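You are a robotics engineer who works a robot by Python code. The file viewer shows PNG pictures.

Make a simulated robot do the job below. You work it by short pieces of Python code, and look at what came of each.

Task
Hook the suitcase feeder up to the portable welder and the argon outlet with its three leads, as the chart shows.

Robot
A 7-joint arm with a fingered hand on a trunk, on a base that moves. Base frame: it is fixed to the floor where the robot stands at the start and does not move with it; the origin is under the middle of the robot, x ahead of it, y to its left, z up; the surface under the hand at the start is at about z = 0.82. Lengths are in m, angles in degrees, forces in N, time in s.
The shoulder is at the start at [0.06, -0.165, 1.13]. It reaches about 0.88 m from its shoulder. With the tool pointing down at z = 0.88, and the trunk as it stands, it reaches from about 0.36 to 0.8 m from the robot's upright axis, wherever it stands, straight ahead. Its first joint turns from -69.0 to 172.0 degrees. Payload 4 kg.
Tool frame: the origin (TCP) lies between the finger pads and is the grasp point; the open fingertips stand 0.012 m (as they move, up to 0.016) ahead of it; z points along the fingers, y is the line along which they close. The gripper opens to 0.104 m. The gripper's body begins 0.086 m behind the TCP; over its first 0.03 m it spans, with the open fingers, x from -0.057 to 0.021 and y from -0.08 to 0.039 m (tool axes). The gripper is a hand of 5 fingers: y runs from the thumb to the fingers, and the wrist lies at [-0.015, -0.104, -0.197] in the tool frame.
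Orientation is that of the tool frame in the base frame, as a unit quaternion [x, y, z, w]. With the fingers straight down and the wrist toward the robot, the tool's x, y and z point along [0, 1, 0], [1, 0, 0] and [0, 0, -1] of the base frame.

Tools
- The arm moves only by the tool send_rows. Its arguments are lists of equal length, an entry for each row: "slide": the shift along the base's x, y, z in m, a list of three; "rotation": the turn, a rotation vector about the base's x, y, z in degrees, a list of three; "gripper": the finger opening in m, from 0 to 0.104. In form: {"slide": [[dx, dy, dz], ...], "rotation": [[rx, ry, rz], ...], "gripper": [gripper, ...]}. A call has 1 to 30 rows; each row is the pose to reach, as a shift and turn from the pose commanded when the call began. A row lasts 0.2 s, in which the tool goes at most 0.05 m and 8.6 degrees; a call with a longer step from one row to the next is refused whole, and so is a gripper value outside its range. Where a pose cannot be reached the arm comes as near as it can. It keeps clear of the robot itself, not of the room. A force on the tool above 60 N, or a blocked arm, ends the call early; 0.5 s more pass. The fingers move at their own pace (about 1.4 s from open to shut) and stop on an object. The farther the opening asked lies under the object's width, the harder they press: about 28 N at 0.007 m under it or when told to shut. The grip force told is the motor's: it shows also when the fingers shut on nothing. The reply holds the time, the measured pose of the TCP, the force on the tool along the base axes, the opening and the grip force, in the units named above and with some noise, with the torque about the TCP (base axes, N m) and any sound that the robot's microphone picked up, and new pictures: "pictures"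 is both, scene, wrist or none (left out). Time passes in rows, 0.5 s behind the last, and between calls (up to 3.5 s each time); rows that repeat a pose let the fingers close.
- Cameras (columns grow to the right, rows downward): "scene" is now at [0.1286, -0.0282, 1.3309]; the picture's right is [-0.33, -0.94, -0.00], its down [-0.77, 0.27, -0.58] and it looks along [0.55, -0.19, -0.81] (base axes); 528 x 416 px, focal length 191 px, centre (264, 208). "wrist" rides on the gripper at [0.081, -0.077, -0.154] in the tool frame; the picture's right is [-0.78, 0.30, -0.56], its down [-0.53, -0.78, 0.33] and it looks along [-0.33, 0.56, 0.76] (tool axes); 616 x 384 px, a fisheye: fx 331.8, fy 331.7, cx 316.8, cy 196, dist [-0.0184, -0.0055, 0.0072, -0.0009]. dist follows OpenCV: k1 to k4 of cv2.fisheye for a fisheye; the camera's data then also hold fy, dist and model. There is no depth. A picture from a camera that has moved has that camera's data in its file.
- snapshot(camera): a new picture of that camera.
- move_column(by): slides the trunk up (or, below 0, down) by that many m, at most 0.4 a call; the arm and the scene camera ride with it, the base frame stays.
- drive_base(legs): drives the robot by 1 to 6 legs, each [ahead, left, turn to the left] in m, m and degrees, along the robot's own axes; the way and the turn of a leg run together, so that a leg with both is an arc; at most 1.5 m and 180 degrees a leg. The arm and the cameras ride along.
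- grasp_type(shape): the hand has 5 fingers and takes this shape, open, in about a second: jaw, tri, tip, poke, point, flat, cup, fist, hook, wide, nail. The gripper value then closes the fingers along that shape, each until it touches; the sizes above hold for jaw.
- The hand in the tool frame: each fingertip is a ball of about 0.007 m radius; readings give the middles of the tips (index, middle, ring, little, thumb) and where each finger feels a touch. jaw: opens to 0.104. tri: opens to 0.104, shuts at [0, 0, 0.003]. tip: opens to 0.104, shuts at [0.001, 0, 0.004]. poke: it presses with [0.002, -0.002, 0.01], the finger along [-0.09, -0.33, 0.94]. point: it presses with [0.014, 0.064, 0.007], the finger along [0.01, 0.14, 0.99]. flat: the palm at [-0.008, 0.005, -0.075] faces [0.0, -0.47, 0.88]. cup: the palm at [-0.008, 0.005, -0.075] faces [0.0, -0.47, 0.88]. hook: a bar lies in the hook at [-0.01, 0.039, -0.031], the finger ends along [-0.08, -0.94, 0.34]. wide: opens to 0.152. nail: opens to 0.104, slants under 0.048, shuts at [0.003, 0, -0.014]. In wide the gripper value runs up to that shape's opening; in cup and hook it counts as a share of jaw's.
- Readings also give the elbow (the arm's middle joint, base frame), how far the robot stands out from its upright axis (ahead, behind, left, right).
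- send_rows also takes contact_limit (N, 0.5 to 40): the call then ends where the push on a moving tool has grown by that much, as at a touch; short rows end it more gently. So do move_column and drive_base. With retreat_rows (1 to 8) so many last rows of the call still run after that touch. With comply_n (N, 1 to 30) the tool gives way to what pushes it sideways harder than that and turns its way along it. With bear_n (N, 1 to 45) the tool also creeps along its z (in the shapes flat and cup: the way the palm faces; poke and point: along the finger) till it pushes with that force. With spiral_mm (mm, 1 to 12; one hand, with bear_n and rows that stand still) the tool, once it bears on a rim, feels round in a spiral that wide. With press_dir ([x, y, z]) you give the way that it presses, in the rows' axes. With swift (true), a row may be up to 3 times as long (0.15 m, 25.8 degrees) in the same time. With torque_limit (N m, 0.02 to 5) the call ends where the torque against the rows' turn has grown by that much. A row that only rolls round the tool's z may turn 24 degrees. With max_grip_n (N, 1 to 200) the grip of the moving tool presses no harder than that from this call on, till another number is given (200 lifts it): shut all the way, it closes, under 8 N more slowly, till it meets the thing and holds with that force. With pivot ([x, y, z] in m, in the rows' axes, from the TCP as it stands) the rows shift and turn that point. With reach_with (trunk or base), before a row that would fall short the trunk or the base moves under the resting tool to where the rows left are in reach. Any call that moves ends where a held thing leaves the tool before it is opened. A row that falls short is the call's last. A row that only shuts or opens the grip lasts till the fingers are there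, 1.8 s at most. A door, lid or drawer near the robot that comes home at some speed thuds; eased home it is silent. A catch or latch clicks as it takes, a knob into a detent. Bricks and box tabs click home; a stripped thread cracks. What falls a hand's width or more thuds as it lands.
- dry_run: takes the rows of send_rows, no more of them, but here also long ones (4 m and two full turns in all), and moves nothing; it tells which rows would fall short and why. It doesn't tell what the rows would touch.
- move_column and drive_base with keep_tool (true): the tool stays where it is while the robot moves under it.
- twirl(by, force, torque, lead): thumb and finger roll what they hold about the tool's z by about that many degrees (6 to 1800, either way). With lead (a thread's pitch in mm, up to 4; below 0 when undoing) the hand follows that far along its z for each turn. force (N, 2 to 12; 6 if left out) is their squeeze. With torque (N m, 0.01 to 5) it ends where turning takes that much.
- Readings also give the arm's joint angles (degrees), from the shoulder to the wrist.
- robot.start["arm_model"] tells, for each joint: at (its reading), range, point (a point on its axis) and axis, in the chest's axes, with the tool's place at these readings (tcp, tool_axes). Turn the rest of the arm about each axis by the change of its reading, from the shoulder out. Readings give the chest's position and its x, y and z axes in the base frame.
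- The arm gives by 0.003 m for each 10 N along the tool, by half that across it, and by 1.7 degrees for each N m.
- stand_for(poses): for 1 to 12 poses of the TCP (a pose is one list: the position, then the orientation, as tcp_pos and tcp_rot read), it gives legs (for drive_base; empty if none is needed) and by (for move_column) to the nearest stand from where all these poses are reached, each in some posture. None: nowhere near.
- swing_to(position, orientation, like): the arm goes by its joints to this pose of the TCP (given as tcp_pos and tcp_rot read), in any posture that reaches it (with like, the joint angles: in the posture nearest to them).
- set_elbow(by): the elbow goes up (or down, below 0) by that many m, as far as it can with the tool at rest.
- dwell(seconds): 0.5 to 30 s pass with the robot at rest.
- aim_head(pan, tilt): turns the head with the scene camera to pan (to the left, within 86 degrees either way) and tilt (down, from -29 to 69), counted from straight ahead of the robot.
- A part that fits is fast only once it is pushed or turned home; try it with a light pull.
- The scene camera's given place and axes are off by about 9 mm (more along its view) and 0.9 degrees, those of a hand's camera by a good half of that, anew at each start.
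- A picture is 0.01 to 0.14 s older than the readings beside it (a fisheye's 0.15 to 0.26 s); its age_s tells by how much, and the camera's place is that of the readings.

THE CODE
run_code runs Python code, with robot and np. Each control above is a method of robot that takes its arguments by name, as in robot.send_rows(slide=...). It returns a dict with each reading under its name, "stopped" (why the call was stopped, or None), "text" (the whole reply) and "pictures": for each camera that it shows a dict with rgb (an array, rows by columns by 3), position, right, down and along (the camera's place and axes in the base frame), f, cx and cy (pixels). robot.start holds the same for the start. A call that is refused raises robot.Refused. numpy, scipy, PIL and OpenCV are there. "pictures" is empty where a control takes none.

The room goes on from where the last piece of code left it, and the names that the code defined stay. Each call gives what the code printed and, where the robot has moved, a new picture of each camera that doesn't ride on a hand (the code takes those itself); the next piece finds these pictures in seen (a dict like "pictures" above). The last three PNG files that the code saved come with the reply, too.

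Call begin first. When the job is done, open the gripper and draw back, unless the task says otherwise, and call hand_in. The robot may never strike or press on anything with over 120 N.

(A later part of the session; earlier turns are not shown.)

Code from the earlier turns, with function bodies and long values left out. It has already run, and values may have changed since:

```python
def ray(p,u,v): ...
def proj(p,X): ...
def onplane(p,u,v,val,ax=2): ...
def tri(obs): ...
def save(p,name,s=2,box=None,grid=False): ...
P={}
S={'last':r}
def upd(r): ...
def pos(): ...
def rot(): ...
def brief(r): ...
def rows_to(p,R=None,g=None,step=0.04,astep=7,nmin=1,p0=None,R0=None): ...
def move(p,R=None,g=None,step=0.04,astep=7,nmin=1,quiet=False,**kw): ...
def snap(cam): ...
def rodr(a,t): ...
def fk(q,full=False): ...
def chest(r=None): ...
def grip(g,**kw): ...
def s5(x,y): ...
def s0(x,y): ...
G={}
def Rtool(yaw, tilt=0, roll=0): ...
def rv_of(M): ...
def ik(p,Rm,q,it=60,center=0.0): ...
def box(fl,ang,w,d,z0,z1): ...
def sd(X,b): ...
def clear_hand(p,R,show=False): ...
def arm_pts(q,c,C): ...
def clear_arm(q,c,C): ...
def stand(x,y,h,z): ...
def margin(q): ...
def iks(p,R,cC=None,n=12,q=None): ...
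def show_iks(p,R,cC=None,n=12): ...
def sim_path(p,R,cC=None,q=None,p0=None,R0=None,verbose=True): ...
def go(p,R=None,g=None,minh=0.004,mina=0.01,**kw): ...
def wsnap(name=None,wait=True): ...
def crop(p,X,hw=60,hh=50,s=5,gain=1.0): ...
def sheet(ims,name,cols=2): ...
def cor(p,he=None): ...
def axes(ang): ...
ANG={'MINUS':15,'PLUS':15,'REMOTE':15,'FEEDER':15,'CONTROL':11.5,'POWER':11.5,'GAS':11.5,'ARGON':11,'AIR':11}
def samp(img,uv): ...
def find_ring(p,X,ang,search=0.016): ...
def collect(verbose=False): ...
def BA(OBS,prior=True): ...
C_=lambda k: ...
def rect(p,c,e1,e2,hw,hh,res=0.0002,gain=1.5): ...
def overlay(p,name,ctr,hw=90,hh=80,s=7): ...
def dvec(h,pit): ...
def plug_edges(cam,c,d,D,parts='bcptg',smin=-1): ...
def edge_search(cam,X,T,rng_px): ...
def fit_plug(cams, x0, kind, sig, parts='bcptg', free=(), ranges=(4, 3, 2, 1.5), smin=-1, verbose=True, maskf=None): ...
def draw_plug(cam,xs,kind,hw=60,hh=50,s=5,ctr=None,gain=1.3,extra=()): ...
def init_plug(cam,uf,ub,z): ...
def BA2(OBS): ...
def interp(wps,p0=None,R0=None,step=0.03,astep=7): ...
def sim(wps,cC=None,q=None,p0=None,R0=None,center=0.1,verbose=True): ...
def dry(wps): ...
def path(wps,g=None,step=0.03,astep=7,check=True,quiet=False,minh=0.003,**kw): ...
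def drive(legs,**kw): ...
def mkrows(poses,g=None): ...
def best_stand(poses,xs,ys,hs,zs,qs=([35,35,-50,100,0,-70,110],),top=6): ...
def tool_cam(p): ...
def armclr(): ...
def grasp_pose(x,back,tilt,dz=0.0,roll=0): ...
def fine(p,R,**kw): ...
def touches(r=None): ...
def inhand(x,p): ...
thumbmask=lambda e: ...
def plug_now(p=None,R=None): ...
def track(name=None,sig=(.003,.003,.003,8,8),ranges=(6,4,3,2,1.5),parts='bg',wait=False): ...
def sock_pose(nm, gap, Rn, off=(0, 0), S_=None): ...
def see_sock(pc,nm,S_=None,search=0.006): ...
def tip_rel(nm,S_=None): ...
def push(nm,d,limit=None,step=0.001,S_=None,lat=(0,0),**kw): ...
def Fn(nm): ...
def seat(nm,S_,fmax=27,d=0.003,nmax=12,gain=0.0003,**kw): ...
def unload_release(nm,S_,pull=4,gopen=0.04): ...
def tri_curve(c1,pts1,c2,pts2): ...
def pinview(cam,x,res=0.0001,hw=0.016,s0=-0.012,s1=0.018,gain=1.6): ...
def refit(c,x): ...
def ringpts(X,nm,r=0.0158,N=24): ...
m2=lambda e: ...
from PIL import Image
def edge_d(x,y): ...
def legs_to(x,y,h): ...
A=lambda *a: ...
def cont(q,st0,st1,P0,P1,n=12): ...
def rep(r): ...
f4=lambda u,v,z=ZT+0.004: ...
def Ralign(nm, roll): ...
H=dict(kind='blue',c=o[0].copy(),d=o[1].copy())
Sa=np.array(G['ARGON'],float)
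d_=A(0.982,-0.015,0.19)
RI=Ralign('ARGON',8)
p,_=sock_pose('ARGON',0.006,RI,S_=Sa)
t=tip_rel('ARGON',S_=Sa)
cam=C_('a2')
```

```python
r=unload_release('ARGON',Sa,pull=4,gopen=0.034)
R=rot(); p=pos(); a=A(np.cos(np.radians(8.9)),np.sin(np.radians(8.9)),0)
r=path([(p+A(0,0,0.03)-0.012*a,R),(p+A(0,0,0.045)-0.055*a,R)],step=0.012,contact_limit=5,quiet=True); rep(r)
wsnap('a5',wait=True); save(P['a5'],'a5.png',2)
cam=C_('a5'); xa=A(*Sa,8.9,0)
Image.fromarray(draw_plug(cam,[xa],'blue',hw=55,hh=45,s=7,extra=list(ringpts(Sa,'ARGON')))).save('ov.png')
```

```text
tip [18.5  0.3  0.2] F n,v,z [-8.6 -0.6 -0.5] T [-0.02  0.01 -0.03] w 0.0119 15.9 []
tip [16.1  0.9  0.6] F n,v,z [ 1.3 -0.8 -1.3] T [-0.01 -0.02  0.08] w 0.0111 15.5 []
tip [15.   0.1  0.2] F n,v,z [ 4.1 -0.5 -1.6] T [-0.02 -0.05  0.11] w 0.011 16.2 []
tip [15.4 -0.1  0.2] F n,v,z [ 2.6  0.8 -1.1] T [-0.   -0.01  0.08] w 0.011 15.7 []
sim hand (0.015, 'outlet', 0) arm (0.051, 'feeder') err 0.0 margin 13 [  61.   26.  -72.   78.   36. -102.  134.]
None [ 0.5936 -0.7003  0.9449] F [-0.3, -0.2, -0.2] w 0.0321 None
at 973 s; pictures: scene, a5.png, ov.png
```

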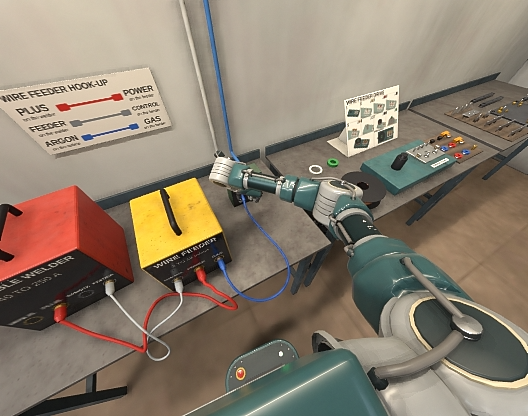

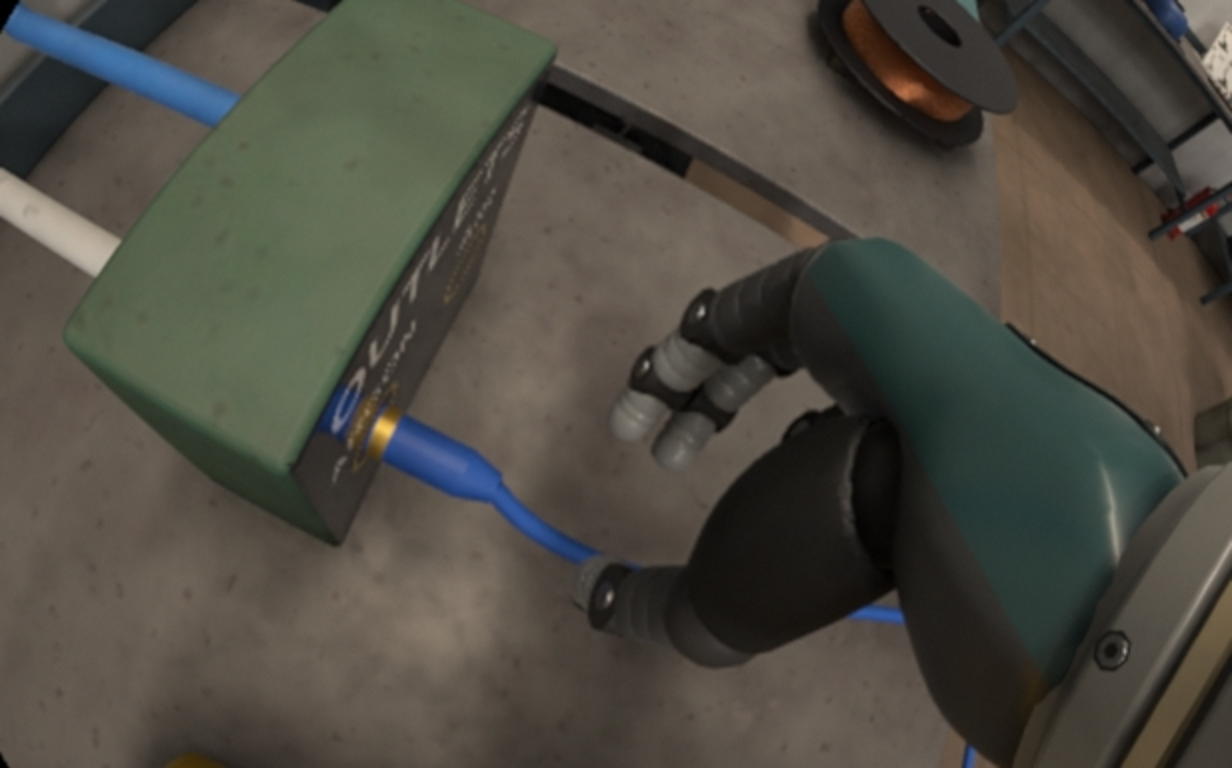

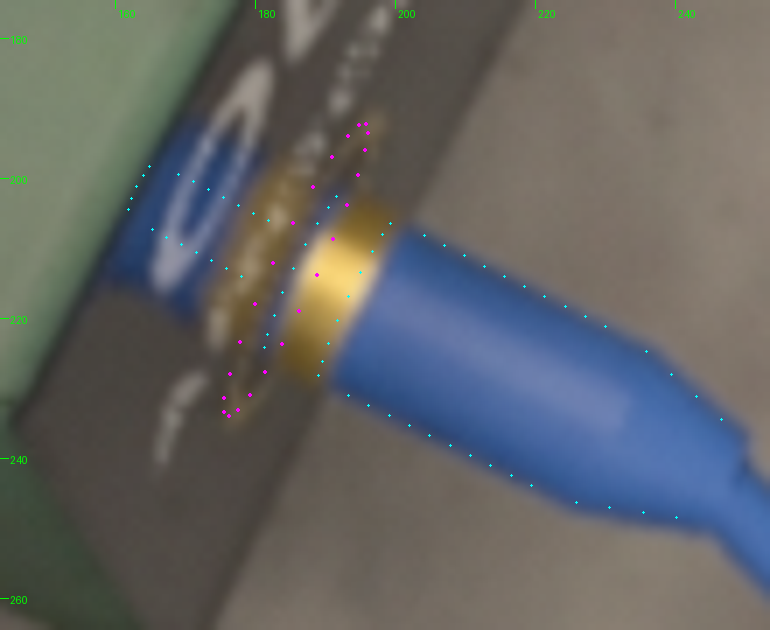

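```python
r=path([(A(0.56,-0.72,1.08),Rtool(10,12,5))],quiet=True); rep(r)
r=drive(legs_to(-0.30,-0.58,1.8)); rep(S['last'])
r=drive(legs_to(-0.30,-0.30,1.8)); rep(S['last'])
r=path([(A(0.29,-0.50,1.0),Rtool(11,25,0))],quiet=True); rep(r)
wsnap('v1',wait=True); save(P['v1'],'v1.png',2); cv=C_('v1')
ims=[]
for nm,k in (('CONTROL','grey'),('POWER','red'),('GAS','blue')):
    S_=np.array(G[nm],float); S_[2]=0.8955
    ims.append(draw_plug(cv,[A(*S_,ANG[nm],0)],k,hw=40,hh=35,s=5,extra=list(ringpts(S_,nm))))
sheet(ims,'ov.png',cols=3)
```

```text
sim hand (0.07, 'outlet', 0) arm (0.097, 'feeder') err 0.0 margin 5 [  82.   36.  -84.   96.   54. -110.  141.]
None [ 0.5597 -0.7198  1.0798] F [0.8, 0.4, -0.1] w 0.0321 None
drive clearance (0.111, 'feeder') (0.191, 'feeder')
None [-0.3029, -0.5827, 2.3] [0.2958, -0.7213, 1.0777] [-0.2984, -0.5846, 1.3091]
None [ 0.2958 -0.7213  1.0777] F [-0.5, 0.0, -0.1] w 0.0321 None
drive clearance (0.07, 'feeder') (0.22, 'feeder')
None [-0.298, -0.306, 2.1] [0.3001, -0.4434, 1.0792] [-0.2929, -0.3076, 1.309]
None [ 0.3001 -0.4434  1.0792] F [-0.1, -1.0, -0.8] w 0.0321 None
sim hand (0.069, 'feeder', 0) arm (0.182, 'feeder') err 0.0 margin 6 [  67.   46.  -84.  106.   31. -101.  148.]
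None [ 0.2894 -0.4987  0.9996] F [-0.5, 0.7, -0.4] w 0.0321 None
at 981 s; pictures: scene, v1.png, ov.png
```

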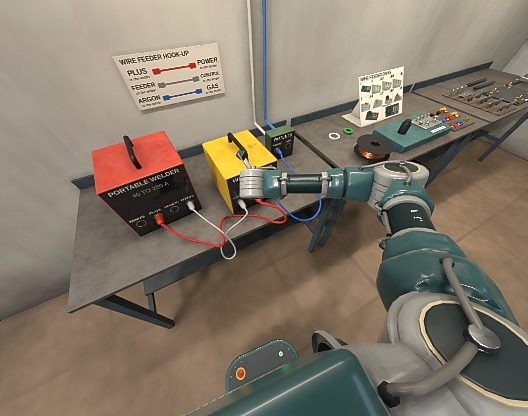

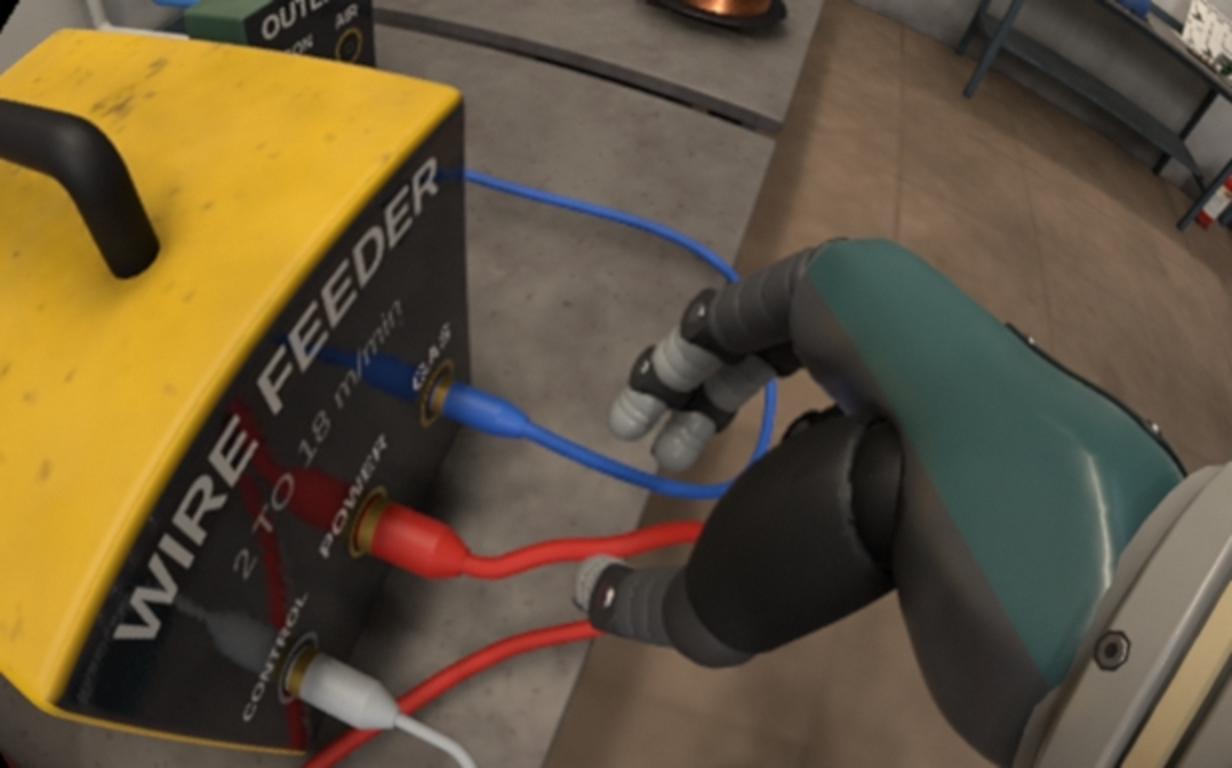

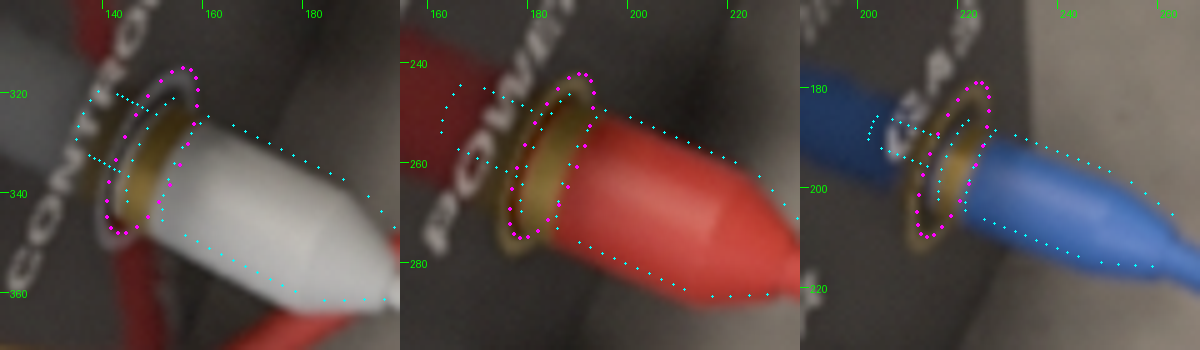

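```python
r=path([(A(0.27,-0.48,1.05),Rtool(12,25,0))],quiet=True)
r=drive(legs_to(-0.30,0.02,2.0)); rep(S['last'])
r=path([(A(0.30,-0.17,1.02),Rtool(14,28,0))],quiet=True); rep(r)
wsnap('v2',wait=True); save(P['v2'],'v2.png',2); cv=C_('v2')
ims=[]
for nm,k in (('PLUS','red'),('FEEDER','grey')):
    S_=np.array(G[nm],float); S_[2]=0.8955
    ims.append(draw_plug(cv,[A(*S_,ANG[nm],0)],k,hw=40,hh=35,s=6,extra=list(ringpts(S_,nm))))
sheet(ims,'ov.png',cols=2)
```

```text
sim hand (0.091, 'feeder', 0) arm (0.204, 'feeder') err 0.0 margin 6 [  70.   45.  -81.  113.   34. -109.  148.]
drive clearance (0.076, 'feeder') (0.227, 'feeder')
None [-0.2982, 0.0211, 1.8] [0.2662, -0.1581, 1.0507] [-0.2951, 0.0166, 1.31]
None [ 0.2662 -0.1581  1.0507] F [-0.9, 1.0, 0.8] w 0.0321 None
sim hand (0.108, 'welder', 0) arm (0.2, 'welder') err 0.0 margin 11 [ 65.  46. -80. 107.  28. -99. 145.]
None [ 0.3031 -0.1712  1.0196] F [0.1, -0.4, -1.0] w 0.0321 None
at 987 s; pictures: scene, v2.png, ov.png
```

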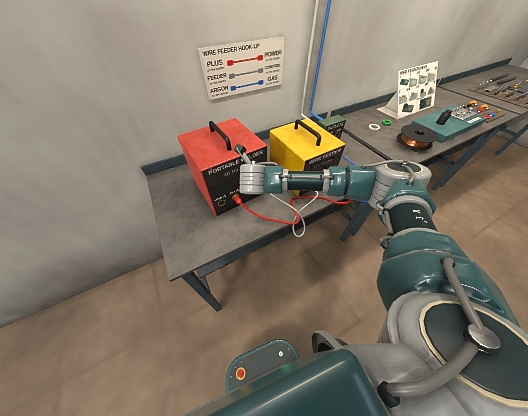

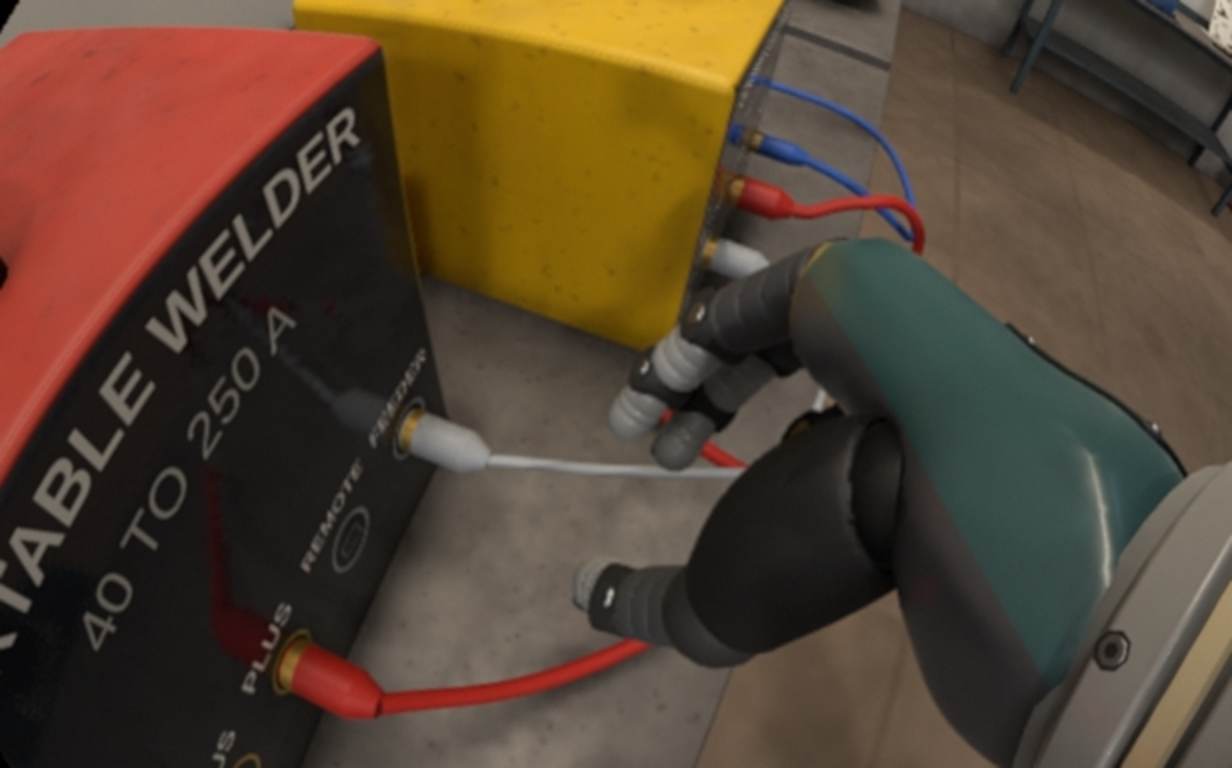

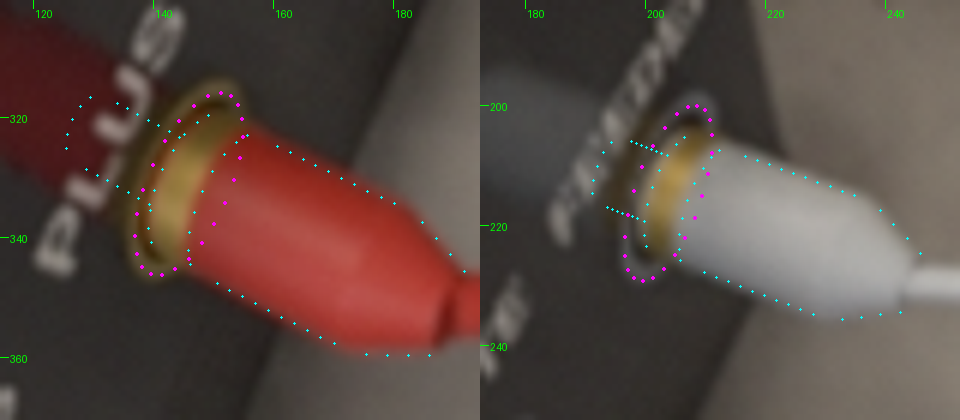

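```python
r=path([(A(0.28,-0.22,1.13),Rtool(20,10,0))],quiet=True)
r=drive(legs_to(-0.45,-0.25,2.0)); rep(S['last'])
grip(0.1)
r=path([(pos()+A(-0.05,-0.2,-0.06),Rtool(30,0,0))],quiet=True); rep(r)
r=robot.dwell(seconds=3); upd(r)
r=robot.aim_head(pan=-12,tilt=35); upd(r)
save(r['pictures']['scene'],'end.png',5,box=(160,110,400,310))
```

```text
sim hand (0.111, 'welder', 0) arm (0.21, 'welder') err 0.0 margin 9 [  89.   52.  -87.  106.   54. -106.  123.]
drive clearance (0.143, 'feeder') (0.285, 'hW')
None [-0.452, -0.2536, 2.3] [0.1257, -0.4943, 1.1293] [-0.4461, -0.2588, 1.316]
None [ 0.1257 -0.4943  1.1293] F [0.5, -0.6, 0.4] w 0.0321 None
sim hand (0.261, 'feeder', 0) arm (0.377, 'feeder') err 0.0 margin 10 [ 81.  77. -87. 103.  49. -84.  92.]
None [ 0.0744 -0.6939  1.0714] F [0.5, 0.1, 0.5] w 0.0963 None
at 1000 s; pictures: scene, end.png
```

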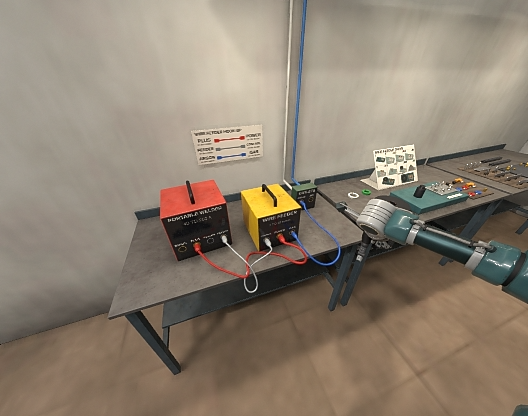

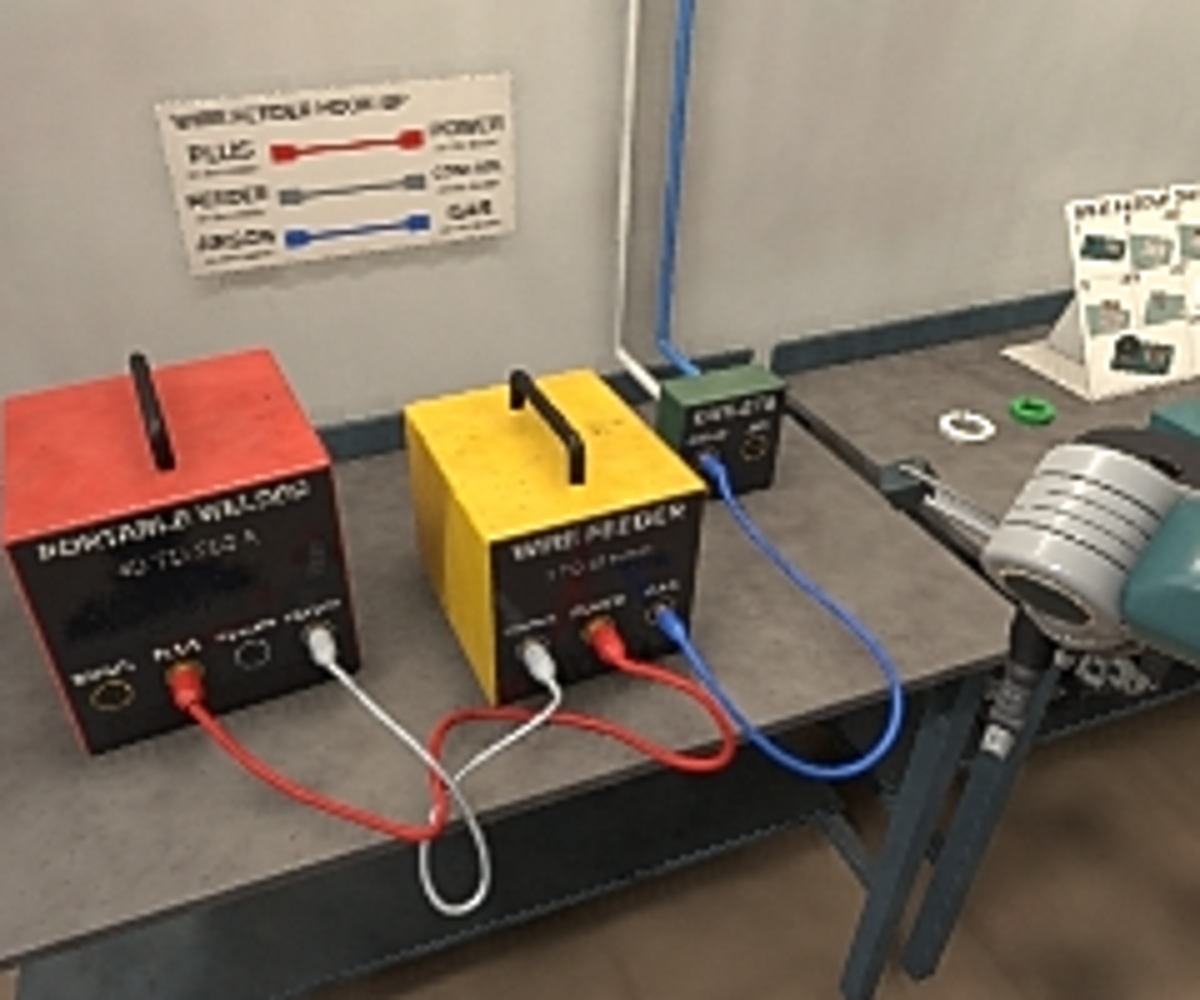

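Request:
hand_in()

```text
Handed in.
```

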